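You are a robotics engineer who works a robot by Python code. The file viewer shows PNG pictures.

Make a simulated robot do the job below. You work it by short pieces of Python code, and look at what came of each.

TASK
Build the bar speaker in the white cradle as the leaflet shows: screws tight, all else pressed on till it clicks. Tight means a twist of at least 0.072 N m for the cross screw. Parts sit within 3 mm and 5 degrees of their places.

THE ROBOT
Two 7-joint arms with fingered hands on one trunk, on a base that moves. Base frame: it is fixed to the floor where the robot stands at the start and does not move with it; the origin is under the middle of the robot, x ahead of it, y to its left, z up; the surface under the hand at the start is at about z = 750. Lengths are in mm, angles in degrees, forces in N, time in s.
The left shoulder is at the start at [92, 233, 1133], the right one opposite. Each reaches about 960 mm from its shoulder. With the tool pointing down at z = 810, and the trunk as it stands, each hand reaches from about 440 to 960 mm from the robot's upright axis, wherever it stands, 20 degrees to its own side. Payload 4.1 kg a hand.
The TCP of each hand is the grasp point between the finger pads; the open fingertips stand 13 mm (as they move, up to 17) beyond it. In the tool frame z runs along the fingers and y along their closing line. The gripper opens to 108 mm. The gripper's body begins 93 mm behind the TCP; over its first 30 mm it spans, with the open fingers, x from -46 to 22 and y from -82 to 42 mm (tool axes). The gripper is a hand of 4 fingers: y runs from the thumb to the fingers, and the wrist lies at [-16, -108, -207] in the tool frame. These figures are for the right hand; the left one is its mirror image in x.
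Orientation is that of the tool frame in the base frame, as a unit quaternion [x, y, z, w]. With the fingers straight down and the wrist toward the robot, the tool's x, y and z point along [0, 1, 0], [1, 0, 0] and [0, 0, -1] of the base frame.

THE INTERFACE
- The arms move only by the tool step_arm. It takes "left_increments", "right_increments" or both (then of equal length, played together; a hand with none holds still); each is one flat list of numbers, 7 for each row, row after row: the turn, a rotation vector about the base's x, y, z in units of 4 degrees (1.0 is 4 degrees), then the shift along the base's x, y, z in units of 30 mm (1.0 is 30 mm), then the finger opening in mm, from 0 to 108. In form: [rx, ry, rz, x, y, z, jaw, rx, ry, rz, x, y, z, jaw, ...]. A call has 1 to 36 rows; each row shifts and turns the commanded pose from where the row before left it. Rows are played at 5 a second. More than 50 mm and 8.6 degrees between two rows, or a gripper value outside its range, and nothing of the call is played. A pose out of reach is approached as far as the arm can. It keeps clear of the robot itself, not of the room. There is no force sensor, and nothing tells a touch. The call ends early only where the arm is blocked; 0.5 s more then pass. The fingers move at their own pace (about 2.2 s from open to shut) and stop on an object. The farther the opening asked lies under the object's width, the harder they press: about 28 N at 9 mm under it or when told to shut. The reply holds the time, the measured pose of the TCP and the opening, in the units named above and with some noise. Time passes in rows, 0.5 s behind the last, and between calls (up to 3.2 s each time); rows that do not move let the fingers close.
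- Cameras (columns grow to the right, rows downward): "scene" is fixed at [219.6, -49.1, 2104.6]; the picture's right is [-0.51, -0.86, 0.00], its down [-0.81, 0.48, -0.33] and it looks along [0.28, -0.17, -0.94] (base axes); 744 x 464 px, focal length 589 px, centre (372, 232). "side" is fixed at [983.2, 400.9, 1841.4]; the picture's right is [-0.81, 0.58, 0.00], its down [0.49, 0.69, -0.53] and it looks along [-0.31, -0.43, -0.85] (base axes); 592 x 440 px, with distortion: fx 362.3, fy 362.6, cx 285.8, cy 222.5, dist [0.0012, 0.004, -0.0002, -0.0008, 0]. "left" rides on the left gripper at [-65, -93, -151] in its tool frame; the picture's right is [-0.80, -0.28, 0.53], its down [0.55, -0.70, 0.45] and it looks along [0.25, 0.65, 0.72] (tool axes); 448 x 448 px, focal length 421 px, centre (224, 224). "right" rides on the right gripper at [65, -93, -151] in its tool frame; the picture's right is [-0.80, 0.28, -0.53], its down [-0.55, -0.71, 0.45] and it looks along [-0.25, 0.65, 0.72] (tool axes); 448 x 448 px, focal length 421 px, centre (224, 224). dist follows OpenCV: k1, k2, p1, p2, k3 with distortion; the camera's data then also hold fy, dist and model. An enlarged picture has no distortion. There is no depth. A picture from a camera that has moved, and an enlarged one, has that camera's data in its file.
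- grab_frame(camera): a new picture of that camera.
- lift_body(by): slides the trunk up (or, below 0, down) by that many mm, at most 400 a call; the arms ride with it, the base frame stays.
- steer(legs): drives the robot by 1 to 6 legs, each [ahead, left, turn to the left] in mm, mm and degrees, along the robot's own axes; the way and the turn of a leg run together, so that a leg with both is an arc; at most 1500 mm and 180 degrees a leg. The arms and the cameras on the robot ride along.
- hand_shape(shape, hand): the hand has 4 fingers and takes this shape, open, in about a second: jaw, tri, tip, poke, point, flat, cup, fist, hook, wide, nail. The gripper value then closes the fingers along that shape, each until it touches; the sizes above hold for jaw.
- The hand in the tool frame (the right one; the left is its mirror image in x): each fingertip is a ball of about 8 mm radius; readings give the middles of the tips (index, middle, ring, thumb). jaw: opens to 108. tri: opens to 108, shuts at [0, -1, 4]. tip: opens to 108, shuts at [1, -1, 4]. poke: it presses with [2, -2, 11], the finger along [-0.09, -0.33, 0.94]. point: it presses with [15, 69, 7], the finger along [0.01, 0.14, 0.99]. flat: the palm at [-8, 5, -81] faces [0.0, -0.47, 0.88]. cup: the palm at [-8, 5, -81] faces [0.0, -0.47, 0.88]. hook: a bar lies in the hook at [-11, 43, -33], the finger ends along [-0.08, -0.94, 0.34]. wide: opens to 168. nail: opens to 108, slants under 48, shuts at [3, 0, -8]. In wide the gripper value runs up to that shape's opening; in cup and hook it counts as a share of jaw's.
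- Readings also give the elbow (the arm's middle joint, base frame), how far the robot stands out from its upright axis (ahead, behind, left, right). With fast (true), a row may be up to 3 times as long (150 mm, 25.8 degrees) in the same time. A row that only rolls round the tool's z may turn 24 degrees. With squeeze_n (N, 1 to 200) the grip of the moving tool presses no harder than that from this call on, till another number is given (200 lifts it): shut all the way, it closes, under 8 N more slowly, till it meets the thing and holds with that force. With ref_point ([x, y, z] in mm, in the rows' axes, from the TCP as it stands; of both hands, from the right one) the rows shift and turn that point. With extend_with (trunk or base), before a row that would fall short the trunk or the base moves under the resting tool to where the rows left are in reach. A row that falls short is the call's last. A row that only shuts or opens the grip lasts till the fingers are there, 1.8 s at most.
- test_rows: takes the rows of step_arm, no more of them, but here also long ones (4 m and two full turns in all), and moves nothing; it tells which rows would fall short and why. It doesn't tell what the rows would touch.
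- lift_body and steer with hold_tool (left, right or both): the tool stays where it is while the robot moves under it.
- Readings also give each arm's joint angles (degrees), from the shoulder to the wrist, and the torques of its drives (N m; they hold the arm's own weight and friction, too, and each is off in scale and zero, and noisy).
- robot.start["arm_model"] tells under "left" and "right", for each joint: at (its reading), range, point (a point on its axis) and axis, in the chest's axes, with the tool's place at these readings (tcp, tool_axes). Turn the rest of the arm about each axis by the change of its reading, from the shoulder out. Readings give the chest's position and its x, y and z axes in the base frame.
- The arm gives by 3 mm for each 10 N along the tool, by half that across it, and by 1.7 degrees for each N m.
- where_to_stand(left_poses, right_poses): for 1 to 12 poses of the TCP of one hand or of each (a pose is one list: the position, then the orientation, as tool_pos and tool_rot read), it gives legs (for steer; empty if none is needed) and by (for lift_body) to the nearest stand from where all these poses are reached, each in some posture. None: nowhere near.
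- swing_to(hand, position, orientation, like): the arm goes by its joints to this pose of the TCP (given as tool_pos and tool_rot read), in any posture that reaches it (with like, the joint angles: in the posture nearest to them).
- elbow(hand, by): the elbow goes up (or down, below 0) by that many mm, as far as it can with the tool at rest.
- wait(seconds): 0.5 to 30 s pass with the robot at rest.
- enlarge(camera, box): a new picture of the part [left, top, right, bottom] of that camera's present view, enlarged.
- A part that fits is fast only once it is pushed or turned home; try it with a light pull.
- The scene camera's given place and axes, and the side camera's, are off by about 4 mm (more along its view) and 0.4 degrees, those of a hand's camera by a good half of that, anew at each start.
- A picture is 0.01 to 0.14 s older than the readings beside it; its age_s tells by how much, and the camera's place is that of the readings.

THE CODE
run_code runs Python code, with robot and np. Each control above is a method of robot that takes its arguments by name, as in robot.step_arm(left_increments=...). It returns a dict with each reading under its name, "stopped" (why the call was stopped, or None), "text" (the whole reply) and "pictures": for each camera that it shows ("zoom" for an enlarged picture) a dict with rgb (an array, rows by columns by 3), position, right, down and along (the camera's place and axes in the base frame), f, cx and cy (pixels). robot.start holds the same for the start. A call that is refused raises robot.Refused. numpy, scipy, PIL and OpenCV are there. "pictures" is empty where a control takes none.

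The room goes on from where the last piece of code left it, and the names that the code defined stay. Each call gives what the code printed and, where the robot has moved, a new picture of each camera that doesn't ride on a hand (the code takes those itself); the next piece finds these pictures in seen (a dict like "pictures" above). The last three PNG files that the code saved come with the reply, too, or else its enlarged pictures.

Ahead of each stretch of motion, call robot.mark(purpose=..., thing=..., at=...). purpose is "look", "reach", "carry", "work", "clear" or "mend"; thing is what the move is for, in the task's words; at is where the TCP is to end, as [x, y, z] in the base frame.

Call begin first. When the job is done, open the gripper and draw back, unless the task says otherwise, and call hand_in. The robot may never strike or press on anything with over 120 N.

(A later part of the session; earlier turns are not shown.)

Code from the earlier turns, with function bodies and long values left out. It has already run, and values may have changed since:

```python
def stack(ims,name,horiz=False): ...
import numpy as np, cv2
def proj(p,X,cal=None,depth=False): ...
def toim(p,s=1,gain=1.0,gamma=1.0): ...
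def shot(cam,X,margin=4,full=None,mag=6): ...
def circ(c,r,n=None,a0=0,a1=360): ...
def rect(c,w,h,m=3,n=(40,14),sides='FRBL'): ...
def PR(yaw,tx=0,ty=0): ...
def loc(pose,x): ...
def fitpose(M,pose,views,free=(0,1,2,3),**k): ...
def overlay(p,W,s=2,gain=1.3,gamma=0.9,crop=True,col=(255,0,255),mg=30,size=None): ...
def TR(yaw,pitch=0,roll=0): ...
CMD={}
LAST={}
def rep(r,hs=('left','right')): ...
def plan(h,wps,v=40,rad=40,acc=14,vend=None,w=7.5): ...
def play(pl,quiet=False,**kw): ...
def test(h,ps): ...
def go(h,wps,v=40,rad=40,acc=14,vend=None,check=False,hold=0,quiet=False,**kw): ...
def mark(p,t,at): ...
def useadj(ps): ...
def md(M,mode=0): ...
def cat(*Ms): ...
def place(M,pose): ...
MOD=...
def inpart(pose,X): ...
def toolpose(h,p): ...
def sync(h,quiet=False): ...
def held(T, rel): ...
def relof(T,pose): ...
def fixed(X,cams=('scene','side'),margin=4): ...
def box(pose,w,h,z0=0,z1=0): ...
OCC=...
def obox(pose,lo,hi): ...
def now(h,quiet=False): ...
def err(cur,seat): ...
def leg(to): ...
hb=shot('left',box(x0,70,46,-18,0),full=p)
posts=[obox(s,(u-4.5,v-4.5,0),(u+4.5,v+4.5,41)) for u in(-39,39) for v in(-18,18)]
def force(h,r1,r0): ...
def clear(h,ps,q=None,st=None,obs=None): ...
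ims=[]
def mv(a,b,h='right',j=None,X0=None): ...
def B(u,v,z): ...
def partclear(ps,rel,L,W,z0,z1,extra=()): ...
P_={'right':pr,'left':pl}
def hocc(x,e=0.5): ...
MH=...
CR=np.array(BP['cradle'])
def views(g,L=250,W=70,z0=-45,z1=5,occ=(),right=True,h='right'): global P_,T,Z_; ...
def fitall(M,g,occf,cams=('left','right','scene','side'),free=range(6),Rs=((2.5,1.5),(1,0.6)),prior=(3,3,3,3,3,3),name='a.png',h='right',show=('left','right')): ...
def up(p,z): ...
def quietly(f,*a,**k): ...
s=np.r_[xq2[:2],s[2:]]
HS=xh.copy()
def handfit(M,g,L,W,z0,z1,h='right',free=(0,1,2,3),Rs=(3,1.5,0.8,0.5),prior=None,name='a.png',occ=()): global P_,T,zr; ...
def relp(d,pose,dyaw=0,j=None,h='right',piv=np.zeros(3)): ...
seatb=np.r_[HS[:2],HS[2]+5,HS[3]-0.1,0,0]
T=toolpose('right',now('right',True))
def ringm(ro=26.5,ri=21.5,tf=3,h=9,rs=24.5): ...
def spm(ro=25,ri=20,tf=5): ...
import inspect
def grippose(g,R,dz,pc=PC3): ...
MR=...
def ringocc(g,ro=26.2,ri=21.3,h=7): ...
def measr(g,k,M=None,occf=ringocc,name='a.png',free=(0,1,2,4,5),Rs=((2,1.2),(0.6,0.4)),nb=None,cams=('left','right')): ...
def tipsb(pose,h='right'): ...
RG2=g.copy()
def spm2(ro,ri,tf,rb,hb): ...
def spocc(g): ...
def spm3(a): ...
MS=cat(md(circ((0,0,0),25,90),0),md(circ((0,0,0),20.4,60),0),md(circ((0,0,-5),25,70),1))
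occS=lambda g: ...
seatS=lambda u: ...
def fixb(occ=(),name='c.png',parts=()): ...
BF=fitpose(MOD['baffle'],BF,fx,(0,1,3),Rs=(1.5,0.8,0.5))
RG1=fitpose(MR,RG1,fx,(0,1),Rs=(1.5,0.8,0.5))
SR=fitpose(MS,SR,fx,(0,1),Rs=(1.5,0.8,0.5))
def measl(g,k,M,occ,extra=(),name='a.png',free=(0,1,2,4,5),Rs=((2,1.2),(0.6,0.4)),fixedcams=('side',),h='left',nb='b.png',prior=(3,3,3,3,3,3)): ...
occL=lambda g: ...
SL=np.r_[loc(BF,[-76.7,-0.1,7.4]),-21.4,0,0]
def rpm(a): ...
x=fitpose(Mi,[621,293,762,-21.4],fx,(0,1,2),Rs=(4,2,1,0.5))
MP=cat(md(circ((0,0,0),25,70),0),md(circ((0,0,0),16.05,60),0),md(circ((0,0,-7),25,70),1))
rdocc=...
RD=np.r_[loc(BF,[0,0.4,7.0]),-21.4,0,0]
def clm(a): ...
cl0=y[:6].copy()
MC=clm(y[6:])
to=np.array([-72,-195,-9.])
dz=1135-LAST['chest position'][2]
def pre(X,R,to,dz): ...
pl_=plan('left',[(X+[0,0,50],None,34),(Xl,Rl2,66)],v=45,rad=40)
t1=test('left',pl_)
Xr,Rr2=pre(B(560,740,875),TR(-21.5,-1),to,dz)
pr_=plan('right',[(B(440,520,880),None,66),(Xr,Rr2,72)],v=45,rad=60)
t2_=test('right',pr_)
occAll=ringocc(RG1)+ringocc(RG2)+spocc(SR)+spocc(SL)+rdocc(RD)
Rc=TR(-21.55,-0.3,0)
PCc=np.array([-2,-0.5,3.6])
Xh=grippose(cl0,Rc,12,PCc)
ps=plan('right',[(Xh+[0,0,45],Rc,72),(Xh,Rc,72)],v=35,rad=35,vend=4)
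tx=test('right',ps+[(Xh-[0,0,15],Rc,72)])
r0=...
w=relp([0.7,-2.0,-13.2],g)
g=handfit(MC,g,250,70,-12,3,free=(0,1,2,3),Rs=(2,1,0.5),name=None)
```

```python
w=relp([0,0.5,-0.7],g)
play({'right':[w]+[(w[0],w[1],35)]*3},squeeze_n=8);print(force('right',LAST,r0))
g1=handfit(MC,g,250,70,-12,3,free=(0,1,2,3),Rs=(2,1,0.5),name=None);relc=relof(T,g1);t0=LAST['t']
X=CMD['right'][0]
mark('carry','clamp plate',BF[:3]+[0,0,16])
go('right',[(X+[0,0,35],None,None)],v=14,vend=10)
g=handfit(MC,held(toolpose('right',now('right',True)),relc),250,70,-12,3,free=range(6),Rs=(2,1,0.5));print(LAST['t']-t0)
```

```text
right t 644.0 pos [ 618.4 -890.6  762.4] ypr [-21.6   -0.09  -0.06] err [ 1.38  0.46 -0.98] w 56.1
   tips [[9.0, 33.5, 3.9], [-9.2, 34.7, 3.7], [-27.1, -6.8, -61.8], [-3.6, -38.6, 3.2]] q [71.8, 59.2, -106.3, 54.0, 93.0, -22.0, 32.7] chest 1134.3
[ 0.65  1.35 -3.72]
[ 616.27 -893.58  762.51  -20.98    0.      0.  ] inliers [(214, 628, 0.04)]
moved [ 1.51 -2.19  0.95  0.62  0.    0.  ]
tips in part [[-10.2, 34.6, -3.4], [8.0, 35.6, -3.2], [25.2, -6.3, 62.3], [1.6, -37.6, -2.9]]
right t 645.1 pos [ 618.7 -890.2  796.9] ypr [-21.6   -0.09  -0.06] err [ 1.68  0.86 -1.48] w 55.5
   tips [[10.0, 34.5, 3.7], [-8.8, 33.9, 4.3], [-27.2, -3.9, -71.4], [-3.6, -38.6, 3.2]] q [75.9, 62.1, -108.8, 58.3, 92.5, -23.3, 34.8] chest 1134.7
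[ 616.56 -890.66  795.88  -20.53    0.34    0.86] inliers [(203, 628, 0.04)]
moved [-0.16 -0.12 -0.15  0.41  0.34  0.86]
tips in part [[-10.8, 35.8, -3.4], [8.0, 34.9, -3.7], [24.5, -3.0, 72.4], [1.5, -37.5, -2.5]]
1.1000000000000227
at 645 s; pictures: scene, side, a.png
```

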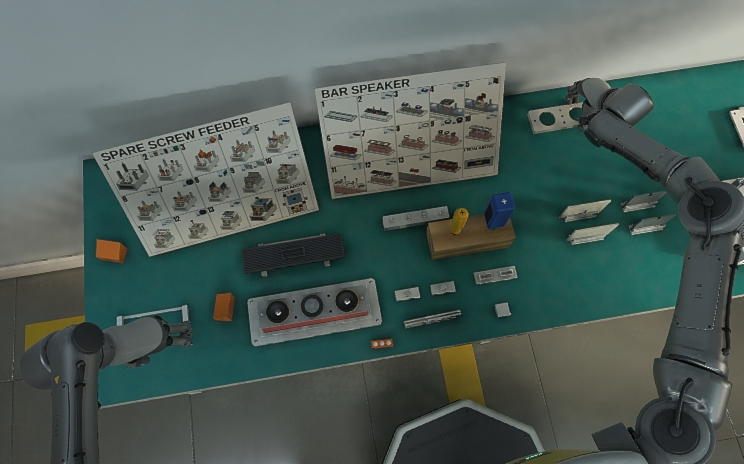

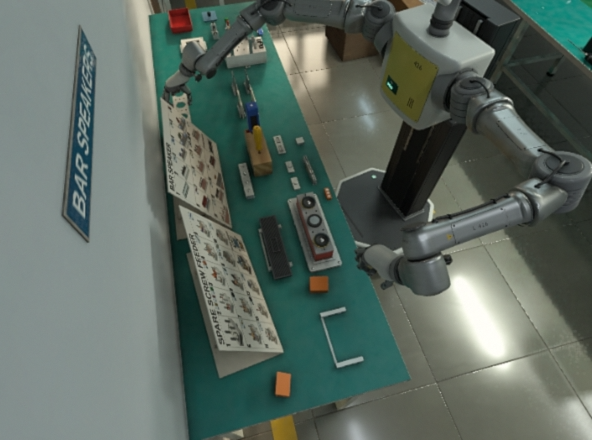

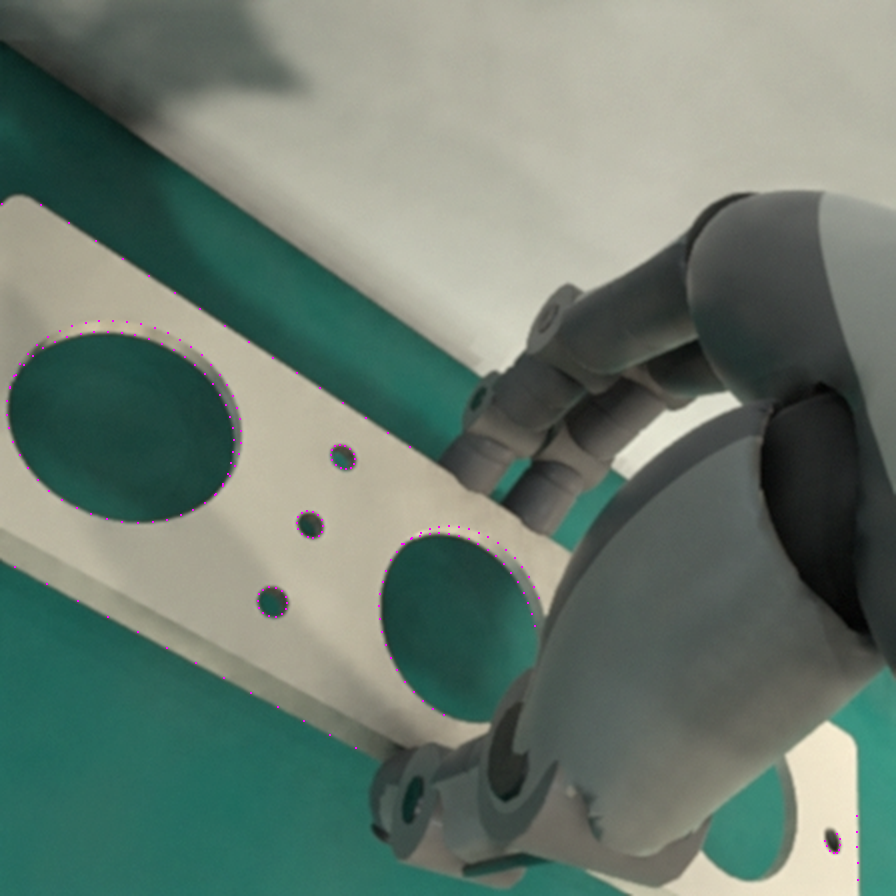

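```python
fx=fixed(box(CR,305,115,-16,60));OCC[:]=occAll
BF=fitpose(MOD['baffle'],BF,fx,(0,1,3),Rs=(1.5,0.8,0.5));OCC[:]=[];print(err(BF,seatb))
RG1=fitpose(MR[:70],RG1,fx,(0,1),Rs=(1,0.5),verbose=False);SR=fitpose(MS,SR,fx,(0,1),Rs=(1.5,0.8,0.5),verbose=False);SL=fitpose(MS,SL,fx,(0,1),Rs=(1.5,0.8,0.5),verbose=False);RD=fitpose(MP,RD,fx,(0,1),Rs=(1.5,0.8,0.5),verbose=False)
RG1[:2]=loc(BF,[-76.8,0.5,0])[:2];RG2[:2]=loc(BF,[77.7,-0.3,0])[:2]
print([inpart(BF,p[:3]).round(1) for p in (SL,RD,SR)])
occAll=ringocc(RG1)+ringocc(RG2)+spocc(SR)+spocc(SL)+rdocc(RD)
pl=now('left',True);q=shot('left',box(np.r_[loc(BF,[-111,0,6]),BF[3:]],16,16,-8,8),full=pl)
Wp=place(cat(md(circ((-111,0,0),2.5,14),0),md(circ((-111,0,12),2,14),0),md(circ((-111,0,10),2.5,14),0)),BF);overlay(q,Wp,s=1.6,crop=False).save('b.png')
relc=relof(T,g);gc=g.copy()
tg=np.r_[loc(BF,[0,0,24.5]),BF[3],0,0]
w=mv(g,tg)
ps=plan('right',[(B(560,800,900),None,None),(B(400,735,932),w[1],None),(B(40,715,930),w[1],None),(w[0]+[0,0,32]+PR(-21.4)@[5,15,0],w[1],None),w],v=48,rad=[70,70,70,25],acc=16,vend=5)
tx=test('right',ps);print(tx,len(ps));clear('right',ps);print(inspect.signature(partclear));partclear(ps,relc,240,60,-12.2,0)
```

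```text
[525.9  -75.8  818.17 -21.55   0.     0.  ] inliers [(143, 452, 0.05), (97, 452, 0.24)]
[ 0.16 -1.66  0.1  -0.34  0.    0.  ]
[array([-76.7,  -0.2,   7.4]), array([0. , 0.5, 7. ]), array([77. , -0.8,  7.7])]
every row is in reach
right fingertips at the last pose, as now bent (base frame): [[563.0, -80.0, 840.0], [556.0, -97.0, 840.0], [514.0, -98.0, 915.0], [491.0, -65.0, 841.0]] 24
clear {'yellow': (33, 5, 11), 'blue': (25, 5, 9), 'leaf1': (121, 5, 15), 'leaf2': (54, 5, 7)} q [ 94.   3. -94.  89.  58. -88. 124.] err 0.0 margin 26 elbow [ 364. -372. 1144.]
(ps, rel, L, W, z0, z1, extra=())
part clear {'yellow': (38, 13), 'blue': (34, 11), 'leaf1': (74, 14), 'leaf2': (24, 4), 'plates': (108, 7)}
at 645 s; pictures: scene, side, b.png
```

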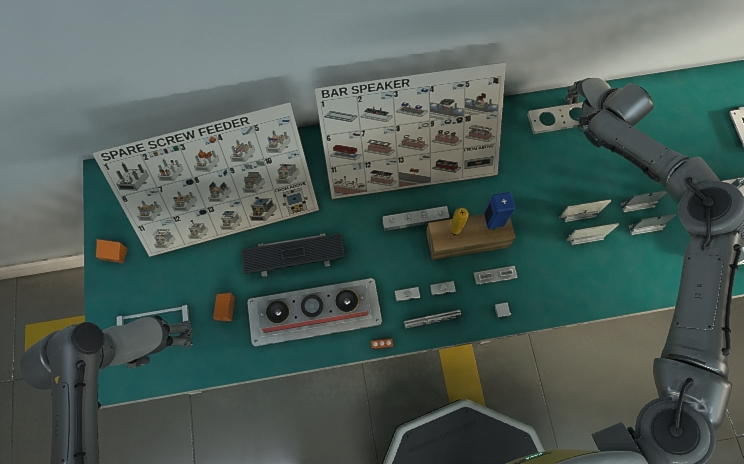

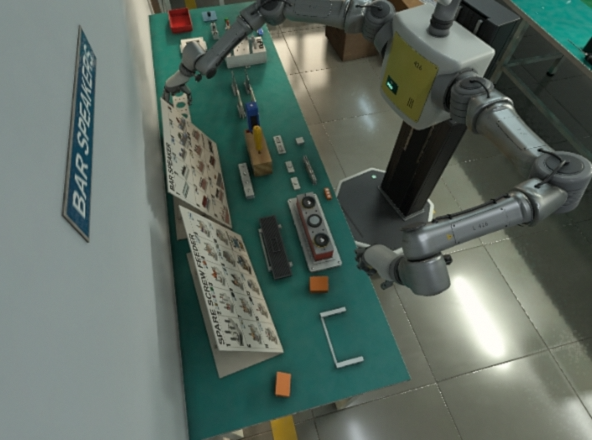

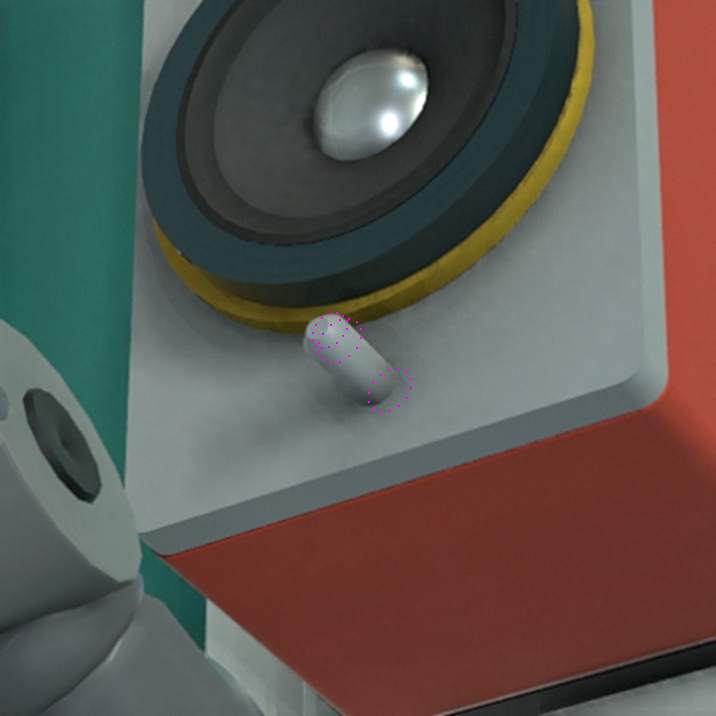

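```python
ps=plan('right',[(B(590,790,895),None,None),(B(430,732,950),w[1],None),(B(60,715,948),w[1],None),(w[0]+[0,0,34]+PR(-21.4)@[5,15,0],w[1],None),w],v=48,rad=[70,70,70,25],acc=16,vend=5)
tx=test('right',ps);print(tx,len(ps));clear('right',ps);partclear(ps,relc,240,60,-12.2,0)
def clocc(g): return [obox(g,(-120,-30,-12.2),(120,30,0))]
def meascl(g,name='a.png',Rs=((2.5,1.5),(0.8,0.5))):
    quietly(views,g,z0=-14,z1=3,occ=hocc(HS)+[obox(BF,(-120,-30,-5),(120,30,0))]+clocc(g))
    x=fitall(MC,g,lambda x:[],Rs=Rs,name=name);print('clamp vs baffle seat',err(x,np.r_[loc(BF,[0,0,12.2]),BF[3:]]),'tips',tipsb(x)[[0,1,3]].round(1).tolist());return x
if tx.startswith('every row'):
    play({'right':ps});r0=dict(LAST)
    g=handfit(MC,held(toolpose('right',now('right',True)),relc),250,70,-12,3,free=range(6),Rs=(3,2,1,0.5),name=None)
    g=meascl(g)
```

```text
every row is in reach
right fingertips at the last pose, as now bent (base frame): [[563.0, -80.0, 840.0], [555.0, -97.0, 840.0], [514.0, -98.0, 915.0], [491.0, -65.0, 841.0]] 24
clear {'yellow': (35, 5, 11), 'blue': (25, 5, 9), 'leaf1': (134, 5, 16), 'leaf2': (67, 5, 8)} q [ 95.   3. -95.  90.  59. -88. 125.] err 0.0 margin 26 elbow [ 364. -372. 1147.]
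part clear {'yellow': (36, 14), 'blue': (31, 11), 'leaf1': (86, 14), 'leaf2': (44, 5), 'plates': (116, 5)}
right t 651.1 pos [528.1 -76.  843.1] ypr [-22.68   0.09  -0.76] err [ 1.71  0.22 -2.04] w 54.9
   tips [[10.0, 34.5, 3.7], [-8.8, 33.9, 4.3], [-27.2, -3.9, -71.4], [-3.8, -36.9, 2.9]] q [100.6, 2.9, -100.4, 90.1, 63.8, -81.5, 128.1] chest 1135.9
[526.3  -75.99 842.62 -21.28  -0.08   0.38] inliers [(216, 628, 0.03)]
moved [-0.07  0.3  -0.1   0.16 -0.08  0.38]
tips in part [[-10.6, 35.6, -3.3], [8.2, 34.6, -3.6], [24.4, -3.4, 72.5], [1.7, -36.1, -2.1]]
[('left', 317, 0.05), ('right', 89, 0.22), ('scene', 113, 0.16), ('side', 205, 0.11)]
clamp vs baffle seat [ 0.88  0.26 13.27  0.27 -0.    0.15] tips [[-11.4, 35.5, -3.2], [7.3, 34.5, -3.6], [0.8, -36.1, -2.0]]
at 651 s; pictures: scene, side, a.png
```

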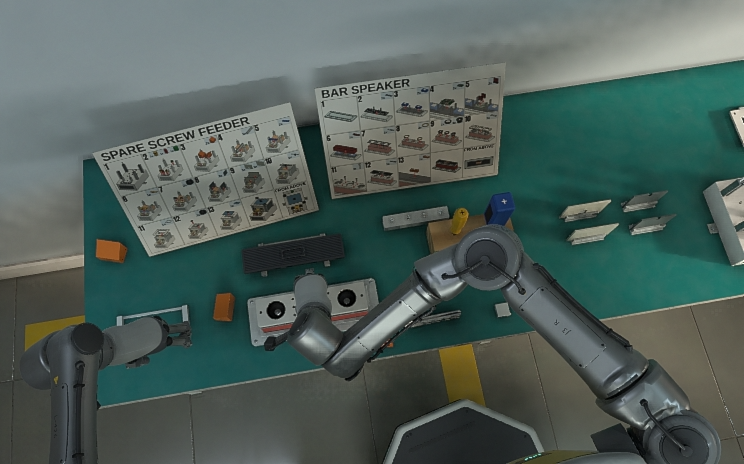

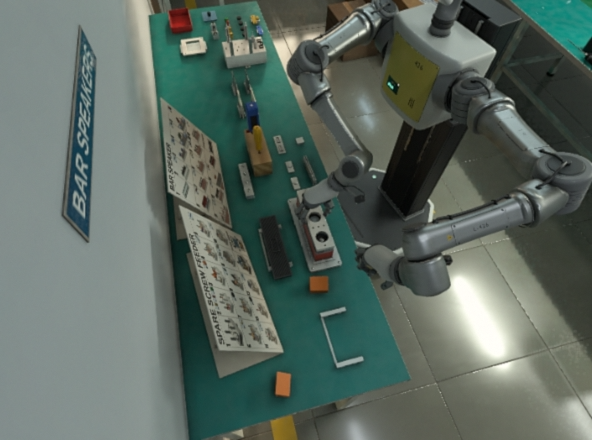

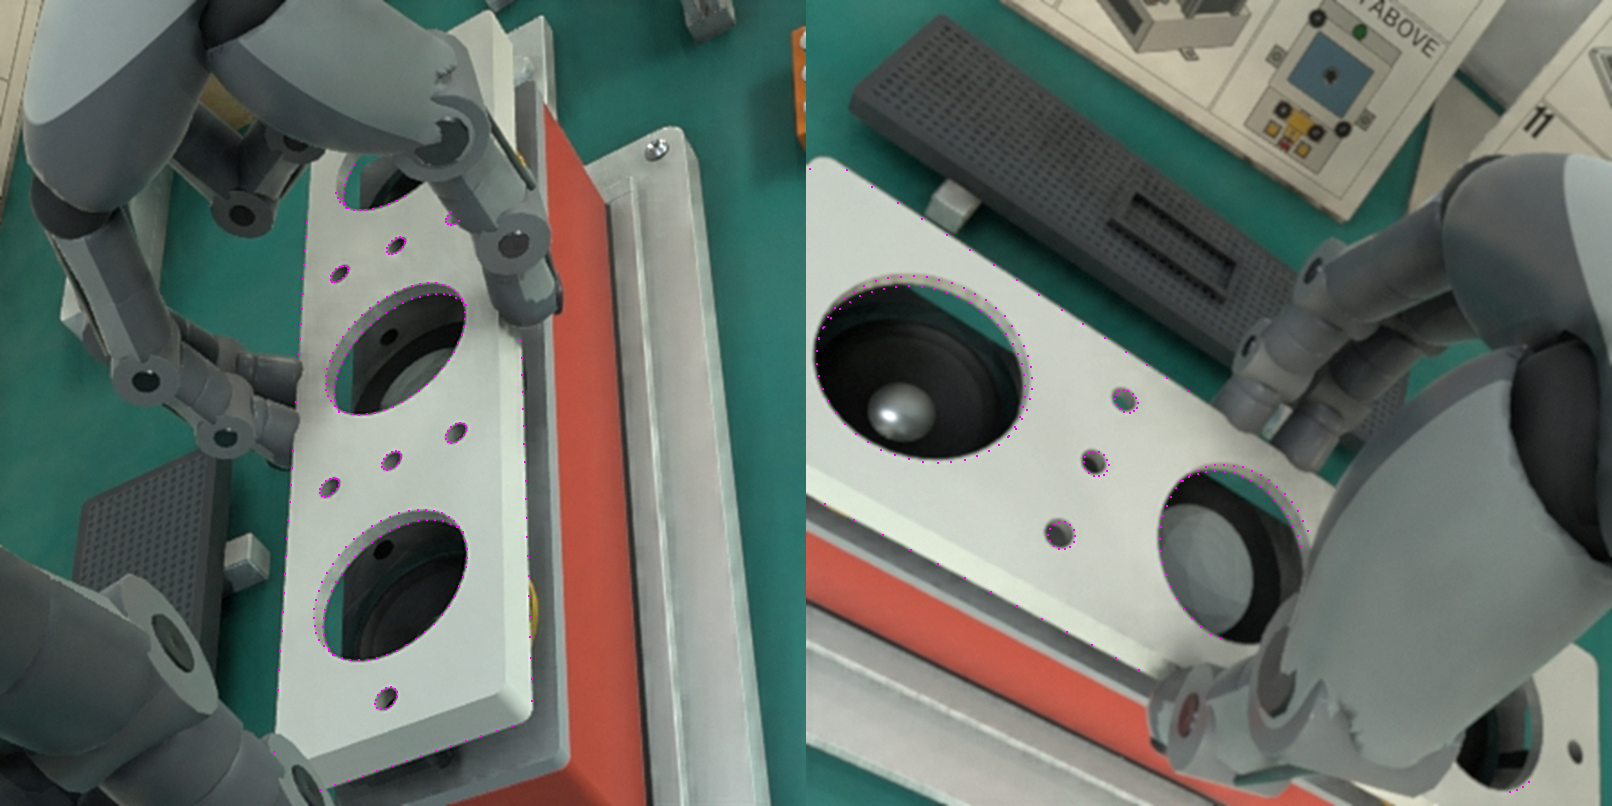

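```python
seatc=np.r_[loc(BF,[0,0,12.2]),BF[3],0,0]
def meascl(g,name='a.png',Rs=((2.0,1.2),(0.8,0.5))):
    quietly(views,g,z0=-14,z1=3,occ=hocc(HS)+[obox(BF,(-120,-30,-5),(120,30,0))]+clocc(g),right=False)
    x=fitall(MC,g,lambda x:[],cams=('left','scene','side'),Rs=Rs,name=name,show=('left','side'));print('clamp vs baffle seat',err(x,seatc));return x
g=meascl(g,name=None)
A=up(seatc,8.5);w=mv(g,A)
go('right',[w],v=3,vend=2,quiet=True);print(force('right',LAST,r0))
g=meascl(A)
```

```text
[('left', 314, 0.06), ('scene', 114, 0.1), ('side', 224, 0.1)]
clamp vs baffle seat [ 0.86  0.19 13.33  0.28 -0.05  0.15]
[-1.2   1.03 -1.85]
[('left', 317, 0.06), ('scene', 121, 0.08), ('side', 200, 0.1)]
clamp vs baffle seat [ 0.17  0.36  8.85  0.28 -0.07  0.1 ]
at 652 s; pictures: scene, side, a.png
```

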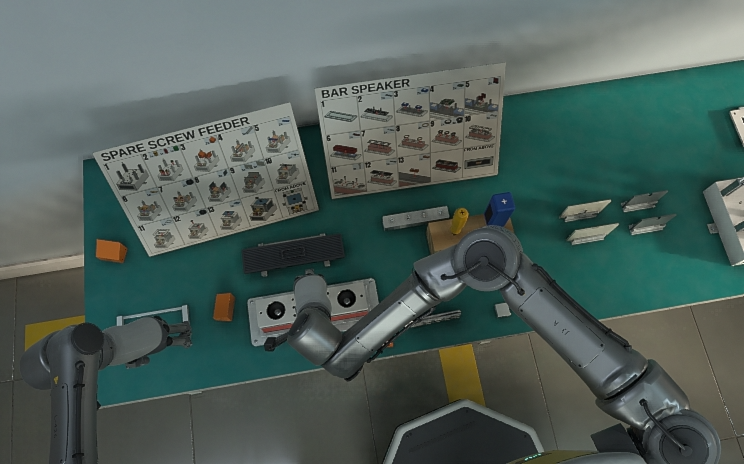

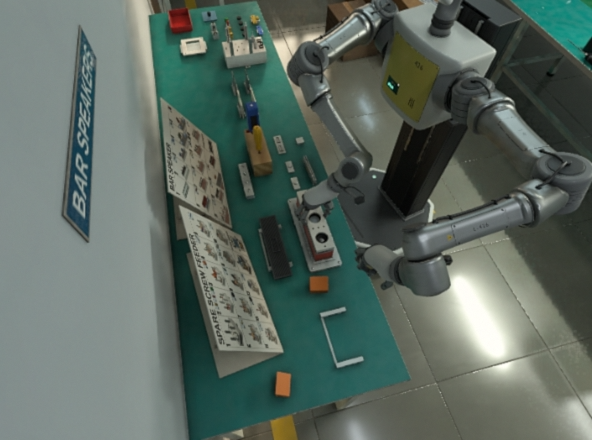

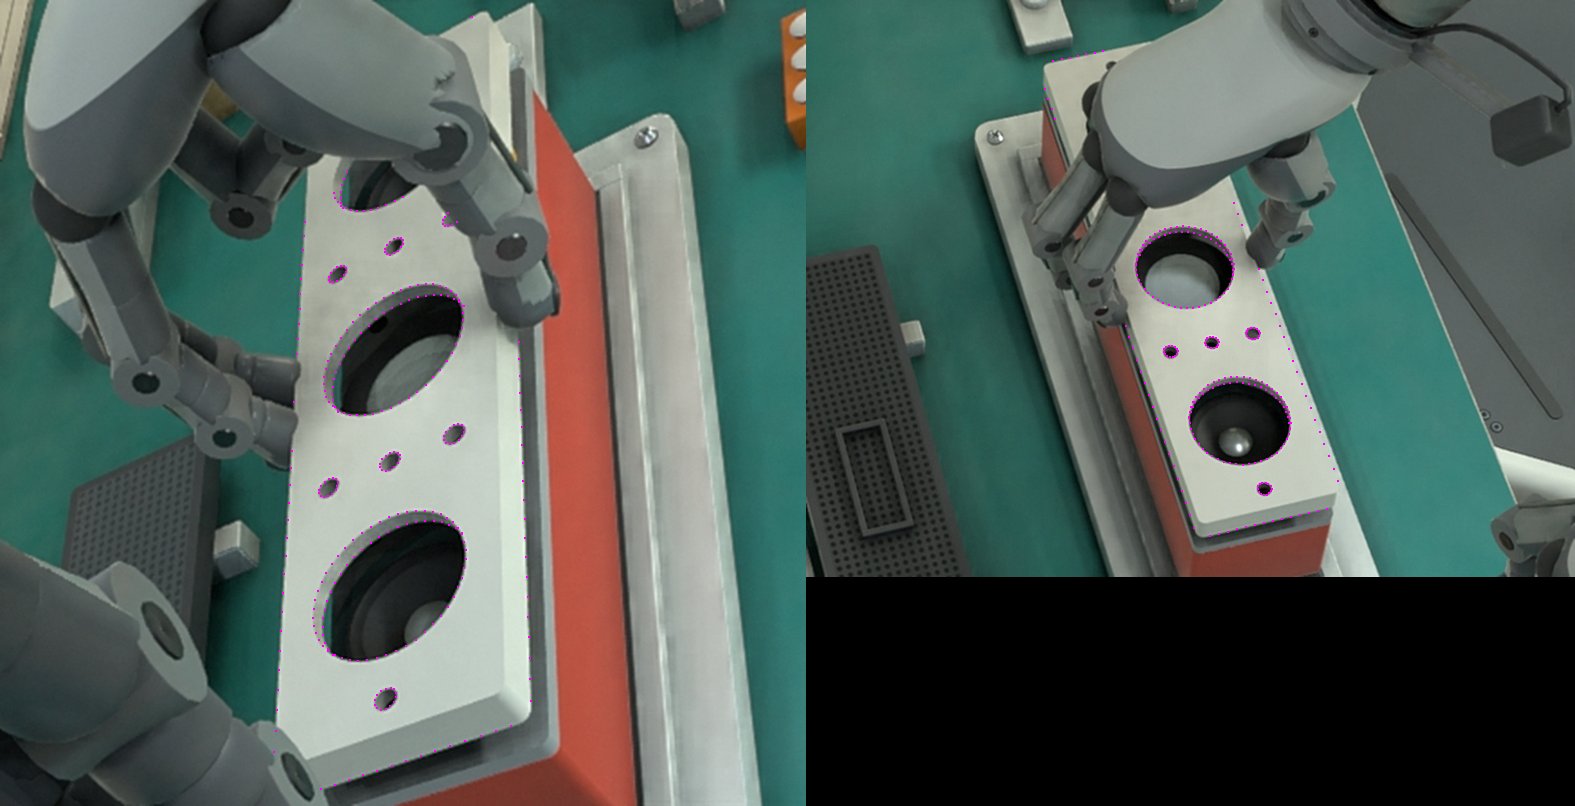

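```python
A=up(seatc,4.2);A[3]-=0.1;w=mv(g,A)
go('right',[w],v=2.5,vend=2,quiet=True);print(force('right',LAST,r0))
g=meascl(A)
```

```text
[-0.5   0.97 -1.59]
[('left', 313, 0.07), ('scene', 119, 0.07), ('side', 201, 0.17)]
clamp vs baffle seat [ 0.23 -0.21  3.99 -0.2   0.33 -0.05]
at 653 s; pictures: scene, side, a.png
```

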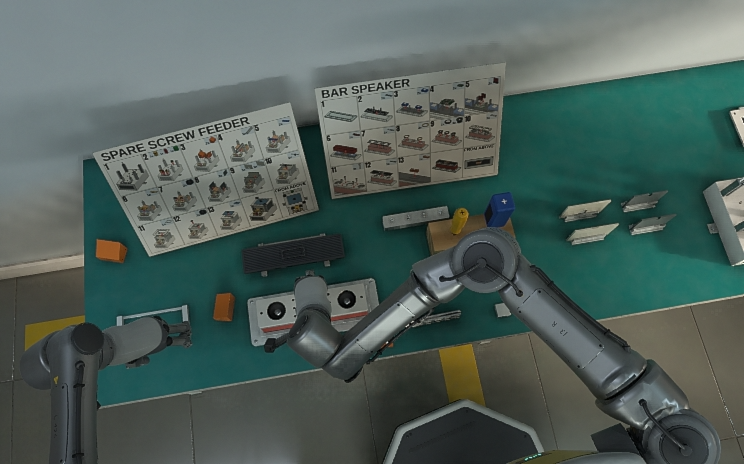

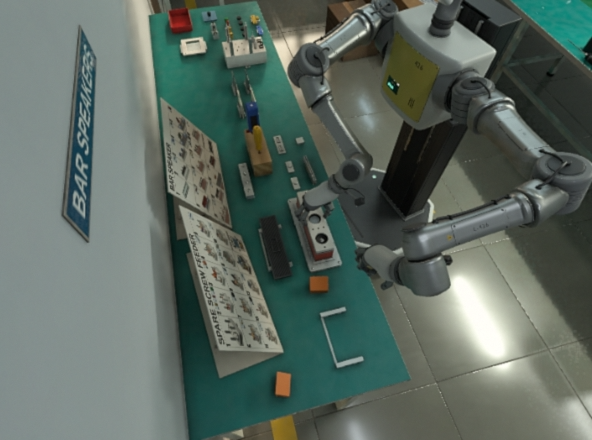

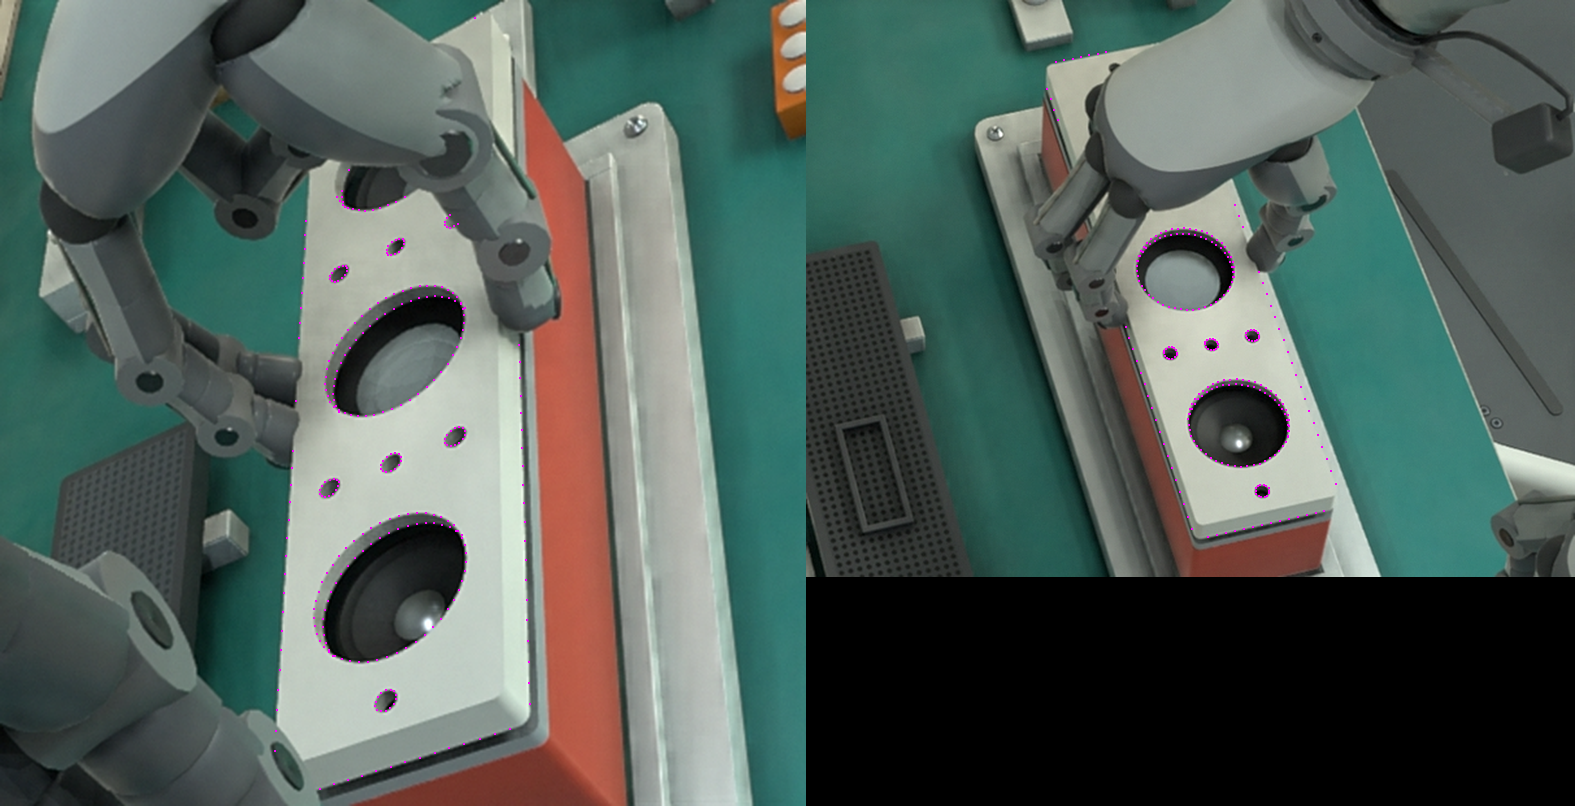

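```python
A=up(seatc,-1.5);A[3]-=0.05;w=mv(g,A)
go('right',[w],v=2,vend=1.5,quiet=True,hold=1);print(force('right',LAST,r0))
g=meascl(seatc)
```

```text
[-0.93  0.71 -3.46]
[('left', 307, 0.07), ('scene', 123, 0.05), ('side', 204, 0.15)]
clamp vs baffle seat [ 0.22  0.13 -0.19 -0.13  0.27 -0.08]
at 654 s; pictures: scene, side, a.png
```

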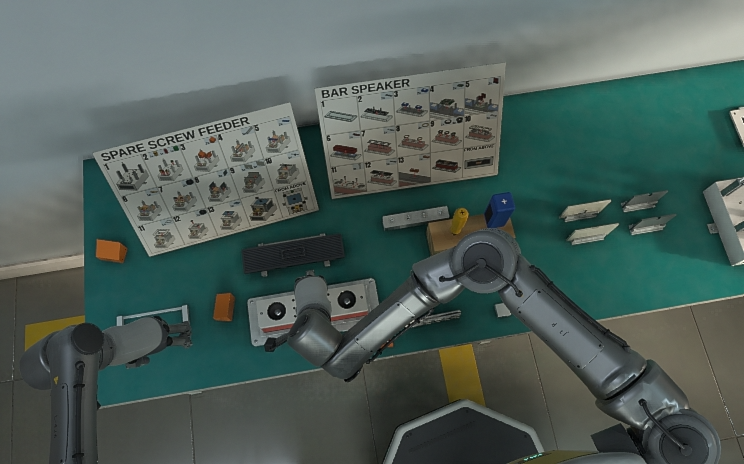

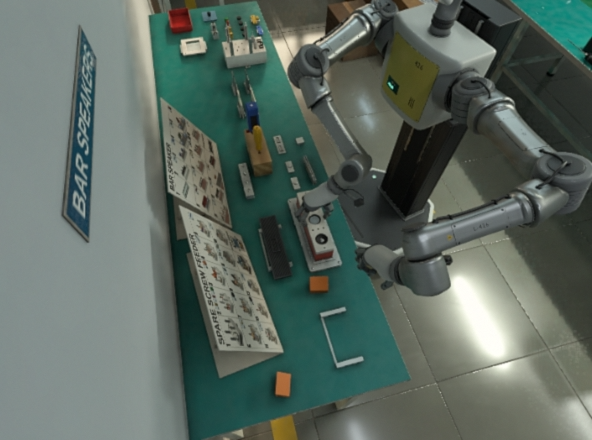

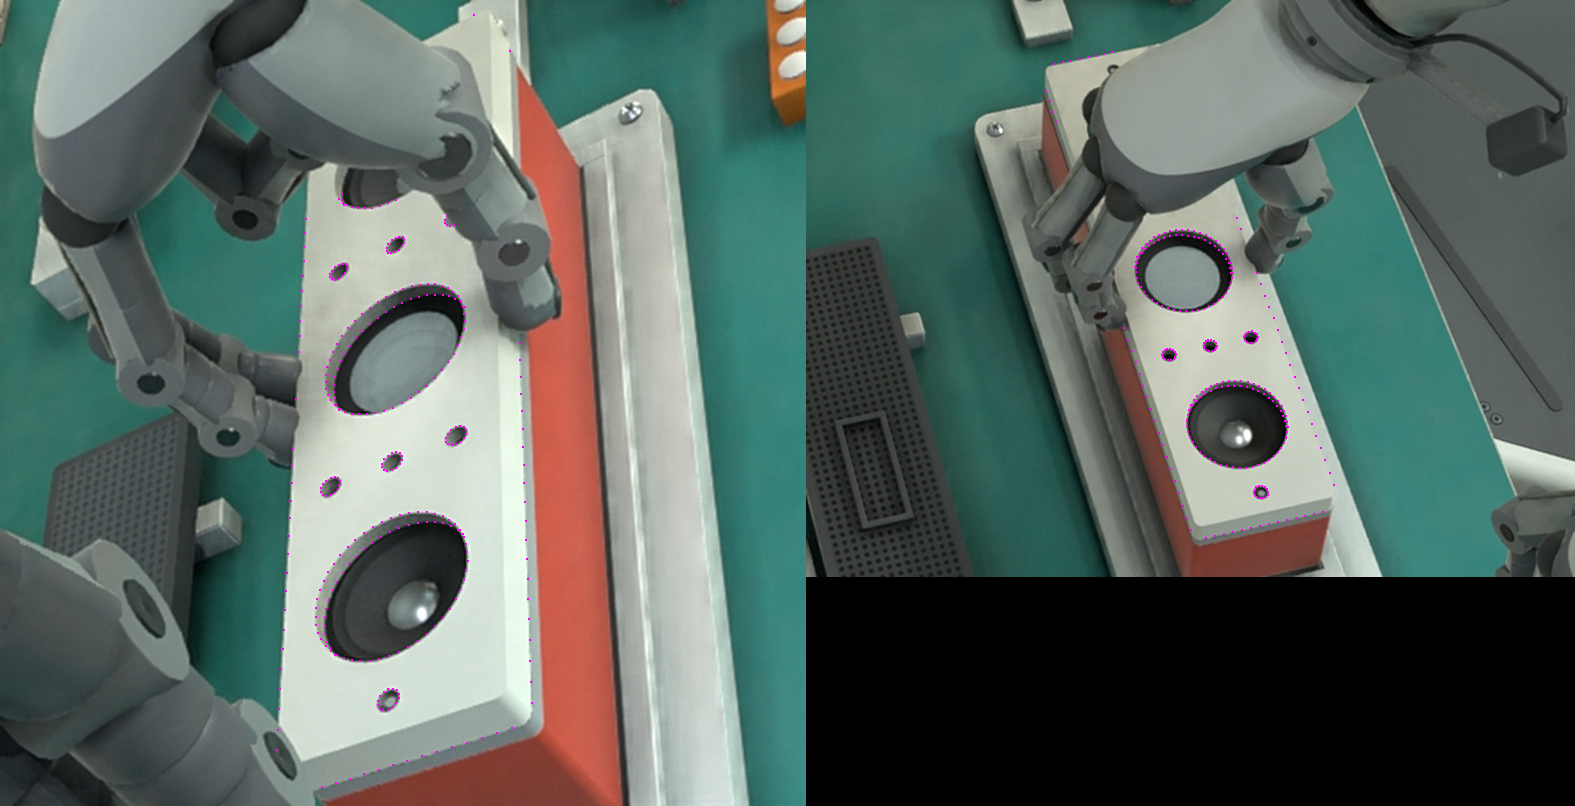

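```python
print(s,HS,seatb,CR);print(MH.shape);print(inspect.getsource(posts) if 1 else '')
CLp=g.copy()
hb=HS[2]-s[2];print(hb)
MHb=cat(md(rect((0,0,-hb),240,60,6,(50,16)),1))
x=fitall(MHb,HS,lambda x:[],cams=('left','scene','side'),free=(0,1,3),Rs=((1.2,0.8),(0.5,0.4)),name=None);print('housing bottom',err(x,HS),err(x,np.r_[s[:2],HS[2],s[3:]]))
ims=[]
for pt in ([-120,-30,-hb],[-120,30,-hb],[110,-30,-hb]):
    q=shot('left',box(np.r_[loc(HS,pt),HS[3:]],16,16,-8,8),full=P_['left']);useadj([q]);ims.append(overlay(q,np.vstack([place(MHb,HS),place(md(rect((0,0,0),240,60,3,(120,30)),0),s)]),s=1.3,crop=False,gain=1.8))
stack(ims,'a.png',True)
```

```text
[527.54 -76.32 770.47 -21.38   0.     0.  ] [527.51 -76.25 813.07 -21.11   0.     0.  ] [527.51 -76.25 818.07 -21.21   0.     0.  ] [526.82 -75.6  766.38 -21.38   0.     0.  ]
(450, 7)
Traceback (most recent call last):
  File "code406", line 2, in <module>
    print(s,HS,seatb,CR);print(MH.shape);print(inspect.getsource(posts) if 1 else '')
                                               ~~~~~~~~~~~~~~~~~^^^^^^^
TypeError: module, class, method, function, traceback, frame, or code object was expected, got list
at 654 s; pictures: none, as the robot has not moved
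```

```python
CLp=g.copy()
hb=HS[2]-s[2];print(hb)
MHb=cat(md(rect((0,0,-hb),240,60,6,(50,16)),1))
x=fitall(MHb,HS,lambda x:[],cams=('left','scene','side'),free=(0,1,3),Rs=((1.2,0.8),(0.5,0.4)),name=None);print('housing bottom',err(x,HS),err(x,np.r_[s[:2],HS[2],s[3:]]))
ims=[]
for pt in ([-120,-30,-hb],[-40,-30,-hb],[110,-30,-hb]):
    q=shot('left',box(np.r_[loc(HS,pt),HS[3:]],16,16,-8,8),full=P_['left']);useadj([q]);ims.append(overlay(q,np.vstack([place(MHb,HS),place(md(rect((0,0,-4),240,60,3,(120,30)),1),s)]),s=1.3,crop=False,gain=1.8))
stack(ims,'a.png',True)
```

```text
42.60000000000002
[('left', 66, 0.06), ('scene', 9, 0.02), ('side', 47, 0.1)]
housing bottom [-0.49 -1.35  0.   -0.3   0.    0.  ] [-0.53 -1.41  0.   -0.03  0.    0.  ]
at 654 s; pictures: a.png
```

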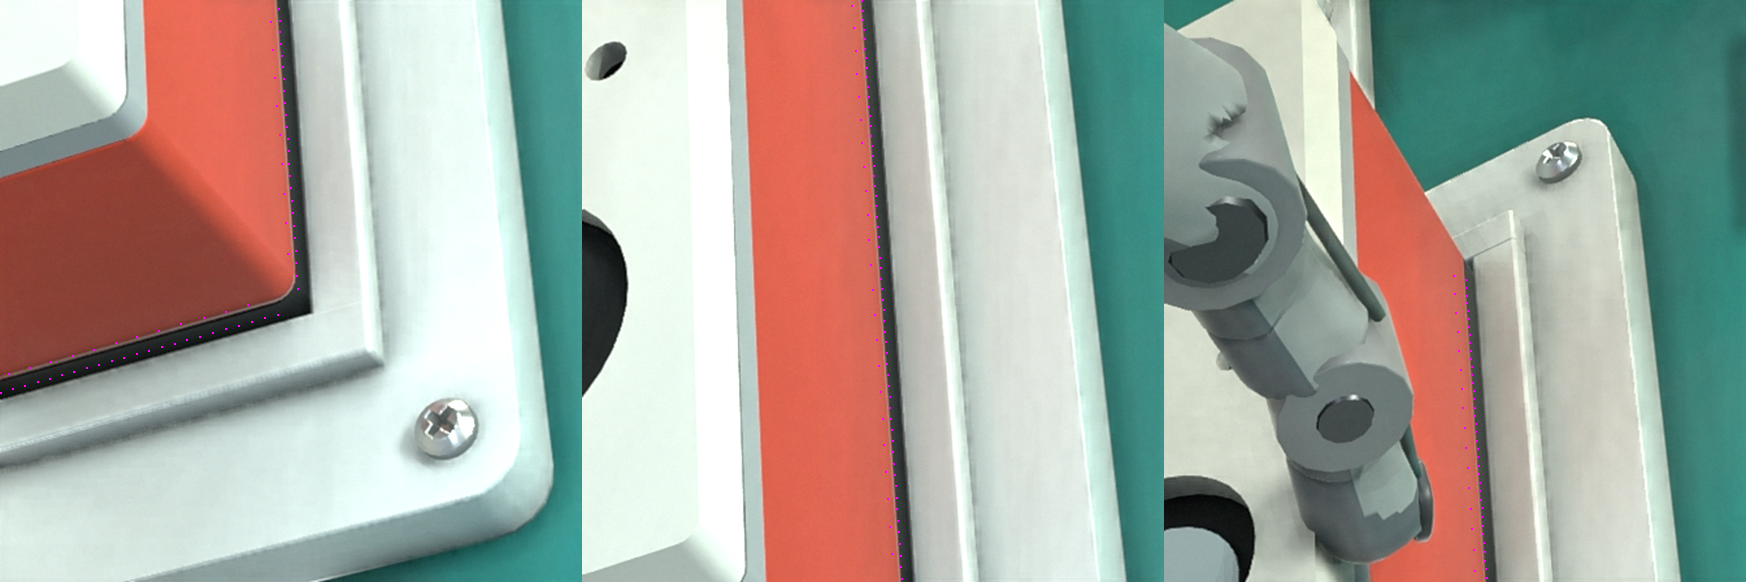

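```python
HSn=x.copy()
ims=[]
for pt in ([-120,-30,-hb-1],[-120,25,-hb-1],[115,-30,-hb-1]):
    q=shot('left',box(np.r_[loc(HS,pt),HS[3:]],4,4,-2,2),full=P_['left']);useadj([q])
    c=proj(q,loc(HS,pt)).astype(int);lo=np.clip(c-70,0,448-140);im=toim({'rgb':q['rgb'][lo[1]:lo[1]+140,lo[0]:lo[0]+140]},4,2.2,0.6);ims.append(im)
stack(ims,'a.png',True)
ims=[]
for cam,pts in (('side',([-120,30,-hb-1],[115,30,-hb-1])),('scene',([-120,-30,-hb-1],[120,-30,-hb-1]))):
  for pt in pts:
    q=shot(cam,box(np.r_[loc(HS,pt),HS[3:]],4,4,-2,2));c=proj(q,loc(HS,pt)).astype(int);lo=np.clip(c-40,0,1000);ims.append(toim({'rgb':q['rgb'][lo[1]:lo[1]+80,lo[0]:lo[0]+80]},5,2,0.6))
stack(ims,'b.png',True)
```

```text
at 654 s; pictures: a.png, b.png
```

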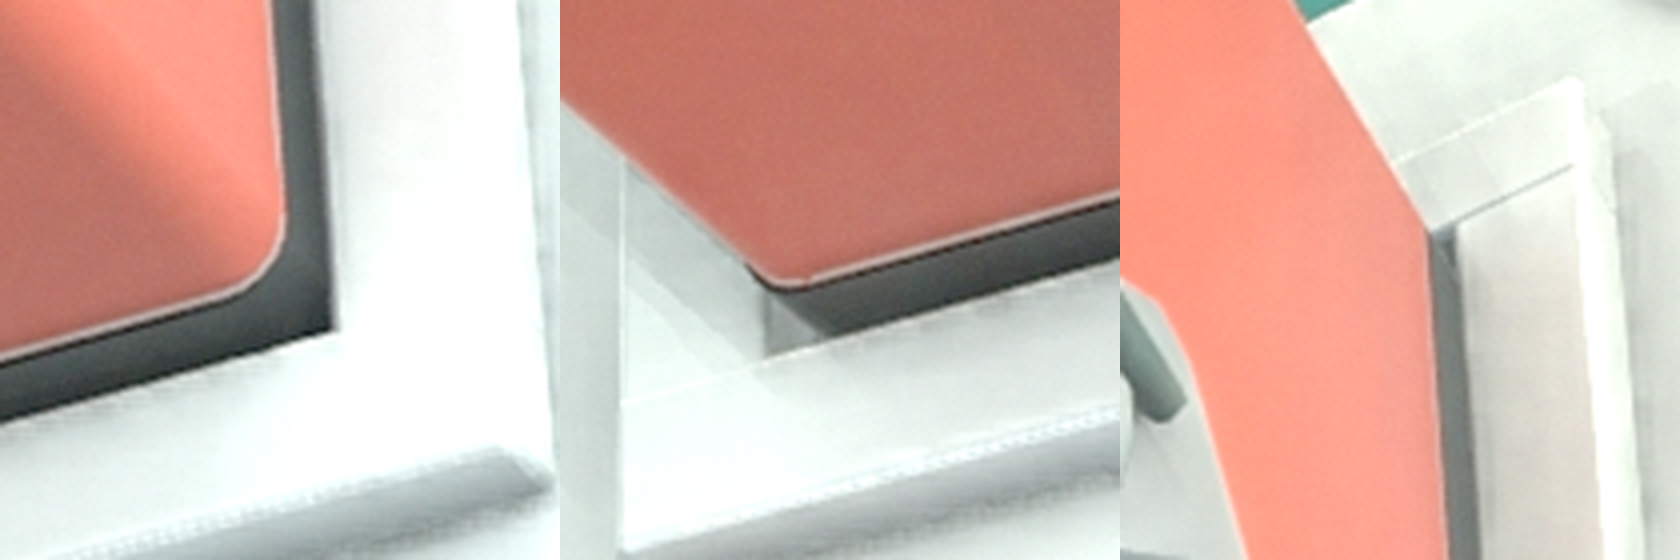

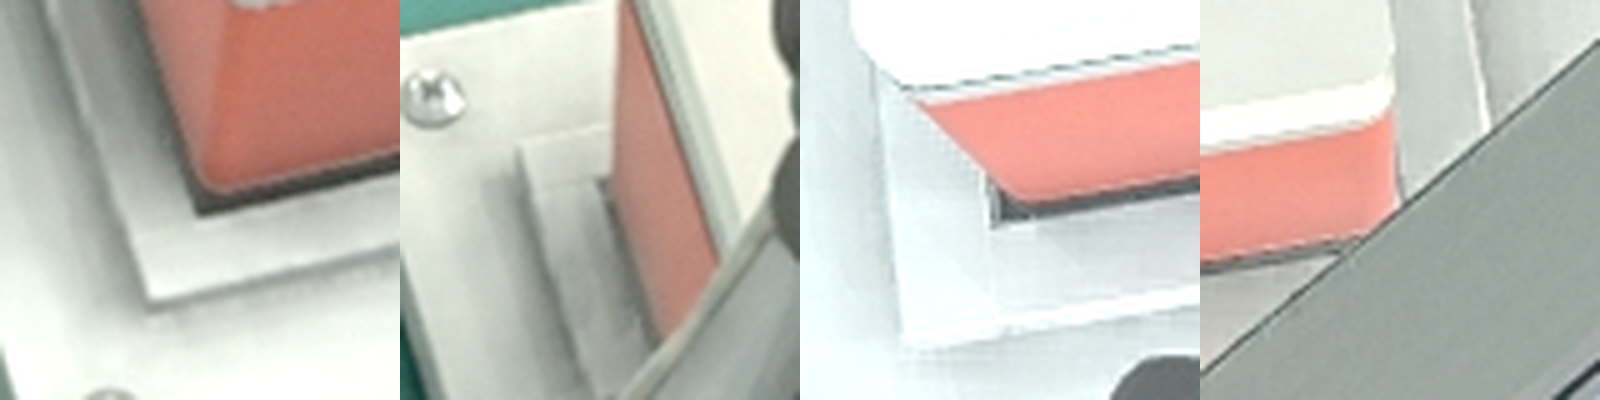

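```python
def meastack(g,name='a.png'):
    global HSn,BF
    quietly(views,g,z0=-14,z1=3,occ=hocc(HSn)+[obox(BF,(-120,-30,-5),(120,30,0))]+clocc(g),right=False)
    x=quietly(fitall,MC,g,lambda x:[],cams=('left','scene','side'),Rs=((1.5,1.0),(0.6,0.4)),name=name,show=('left','side'))
    HSn=quietly(fitall,MHb,HSn,lambda x:[],cams=('left','scene','side'),free=(0,1,3),Rs=((1.0,0.7),(0.5,0.4)),name=None)
    MBb=md(rect((0,0,-5),240,60,6,(50,16)),1)
    BF=quietly(fitall,MBb,BF,lambda x:[],cams=('left','scene','side'),free=(0,1,3),Rs=((1.0,0.7),(0.5,0.4)),name=None)
    f=lambda p:np.r_[inpart(HSn,p[:3]),p[3]-HSn[3],p[4:]].round(2)
    print('housing in cradle',inpart(CR,HSn[:3]).round(2),round(HSn[3]-CR[3],2),'baffle',f(BF),'clamp',f(x));return x
g=meastack(CLp,name=None)
w=relp([-1.6,0.2,1.0],g,dyaw=0.15)
mark('work','clamp plate',w[0])
play({'right':[w]},quiet=True);print(force('right',LAST,r0))
BF=BF+np.r_[PR(-21.4)@[-0.5,0,0],0,0,0]
g=meastack(g+np.r_[PR(-21.4)@[-1,0,0],0,0,0])
```

```text
housing in cradle [-0.23 -0.48 46.69] -0.03 baffle [ 0.51 -0.34  5.1  -0.13  0.    0.  ] clamp [ 0.97 -0.08 17.03 -0.29  0.22 -0.12]
[-1.3   0.21 -2.11]
housing in cradle [-0.27 -0.49 46.69] -0.02 baffle [ 0.28 -0.24  5.1  -0.08  0.    0.  ] clamp [ 0.02 -0.3  17.06 -0.35  0.22 -0.16]
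at 654 s; pictures: scene, side, a.png
```

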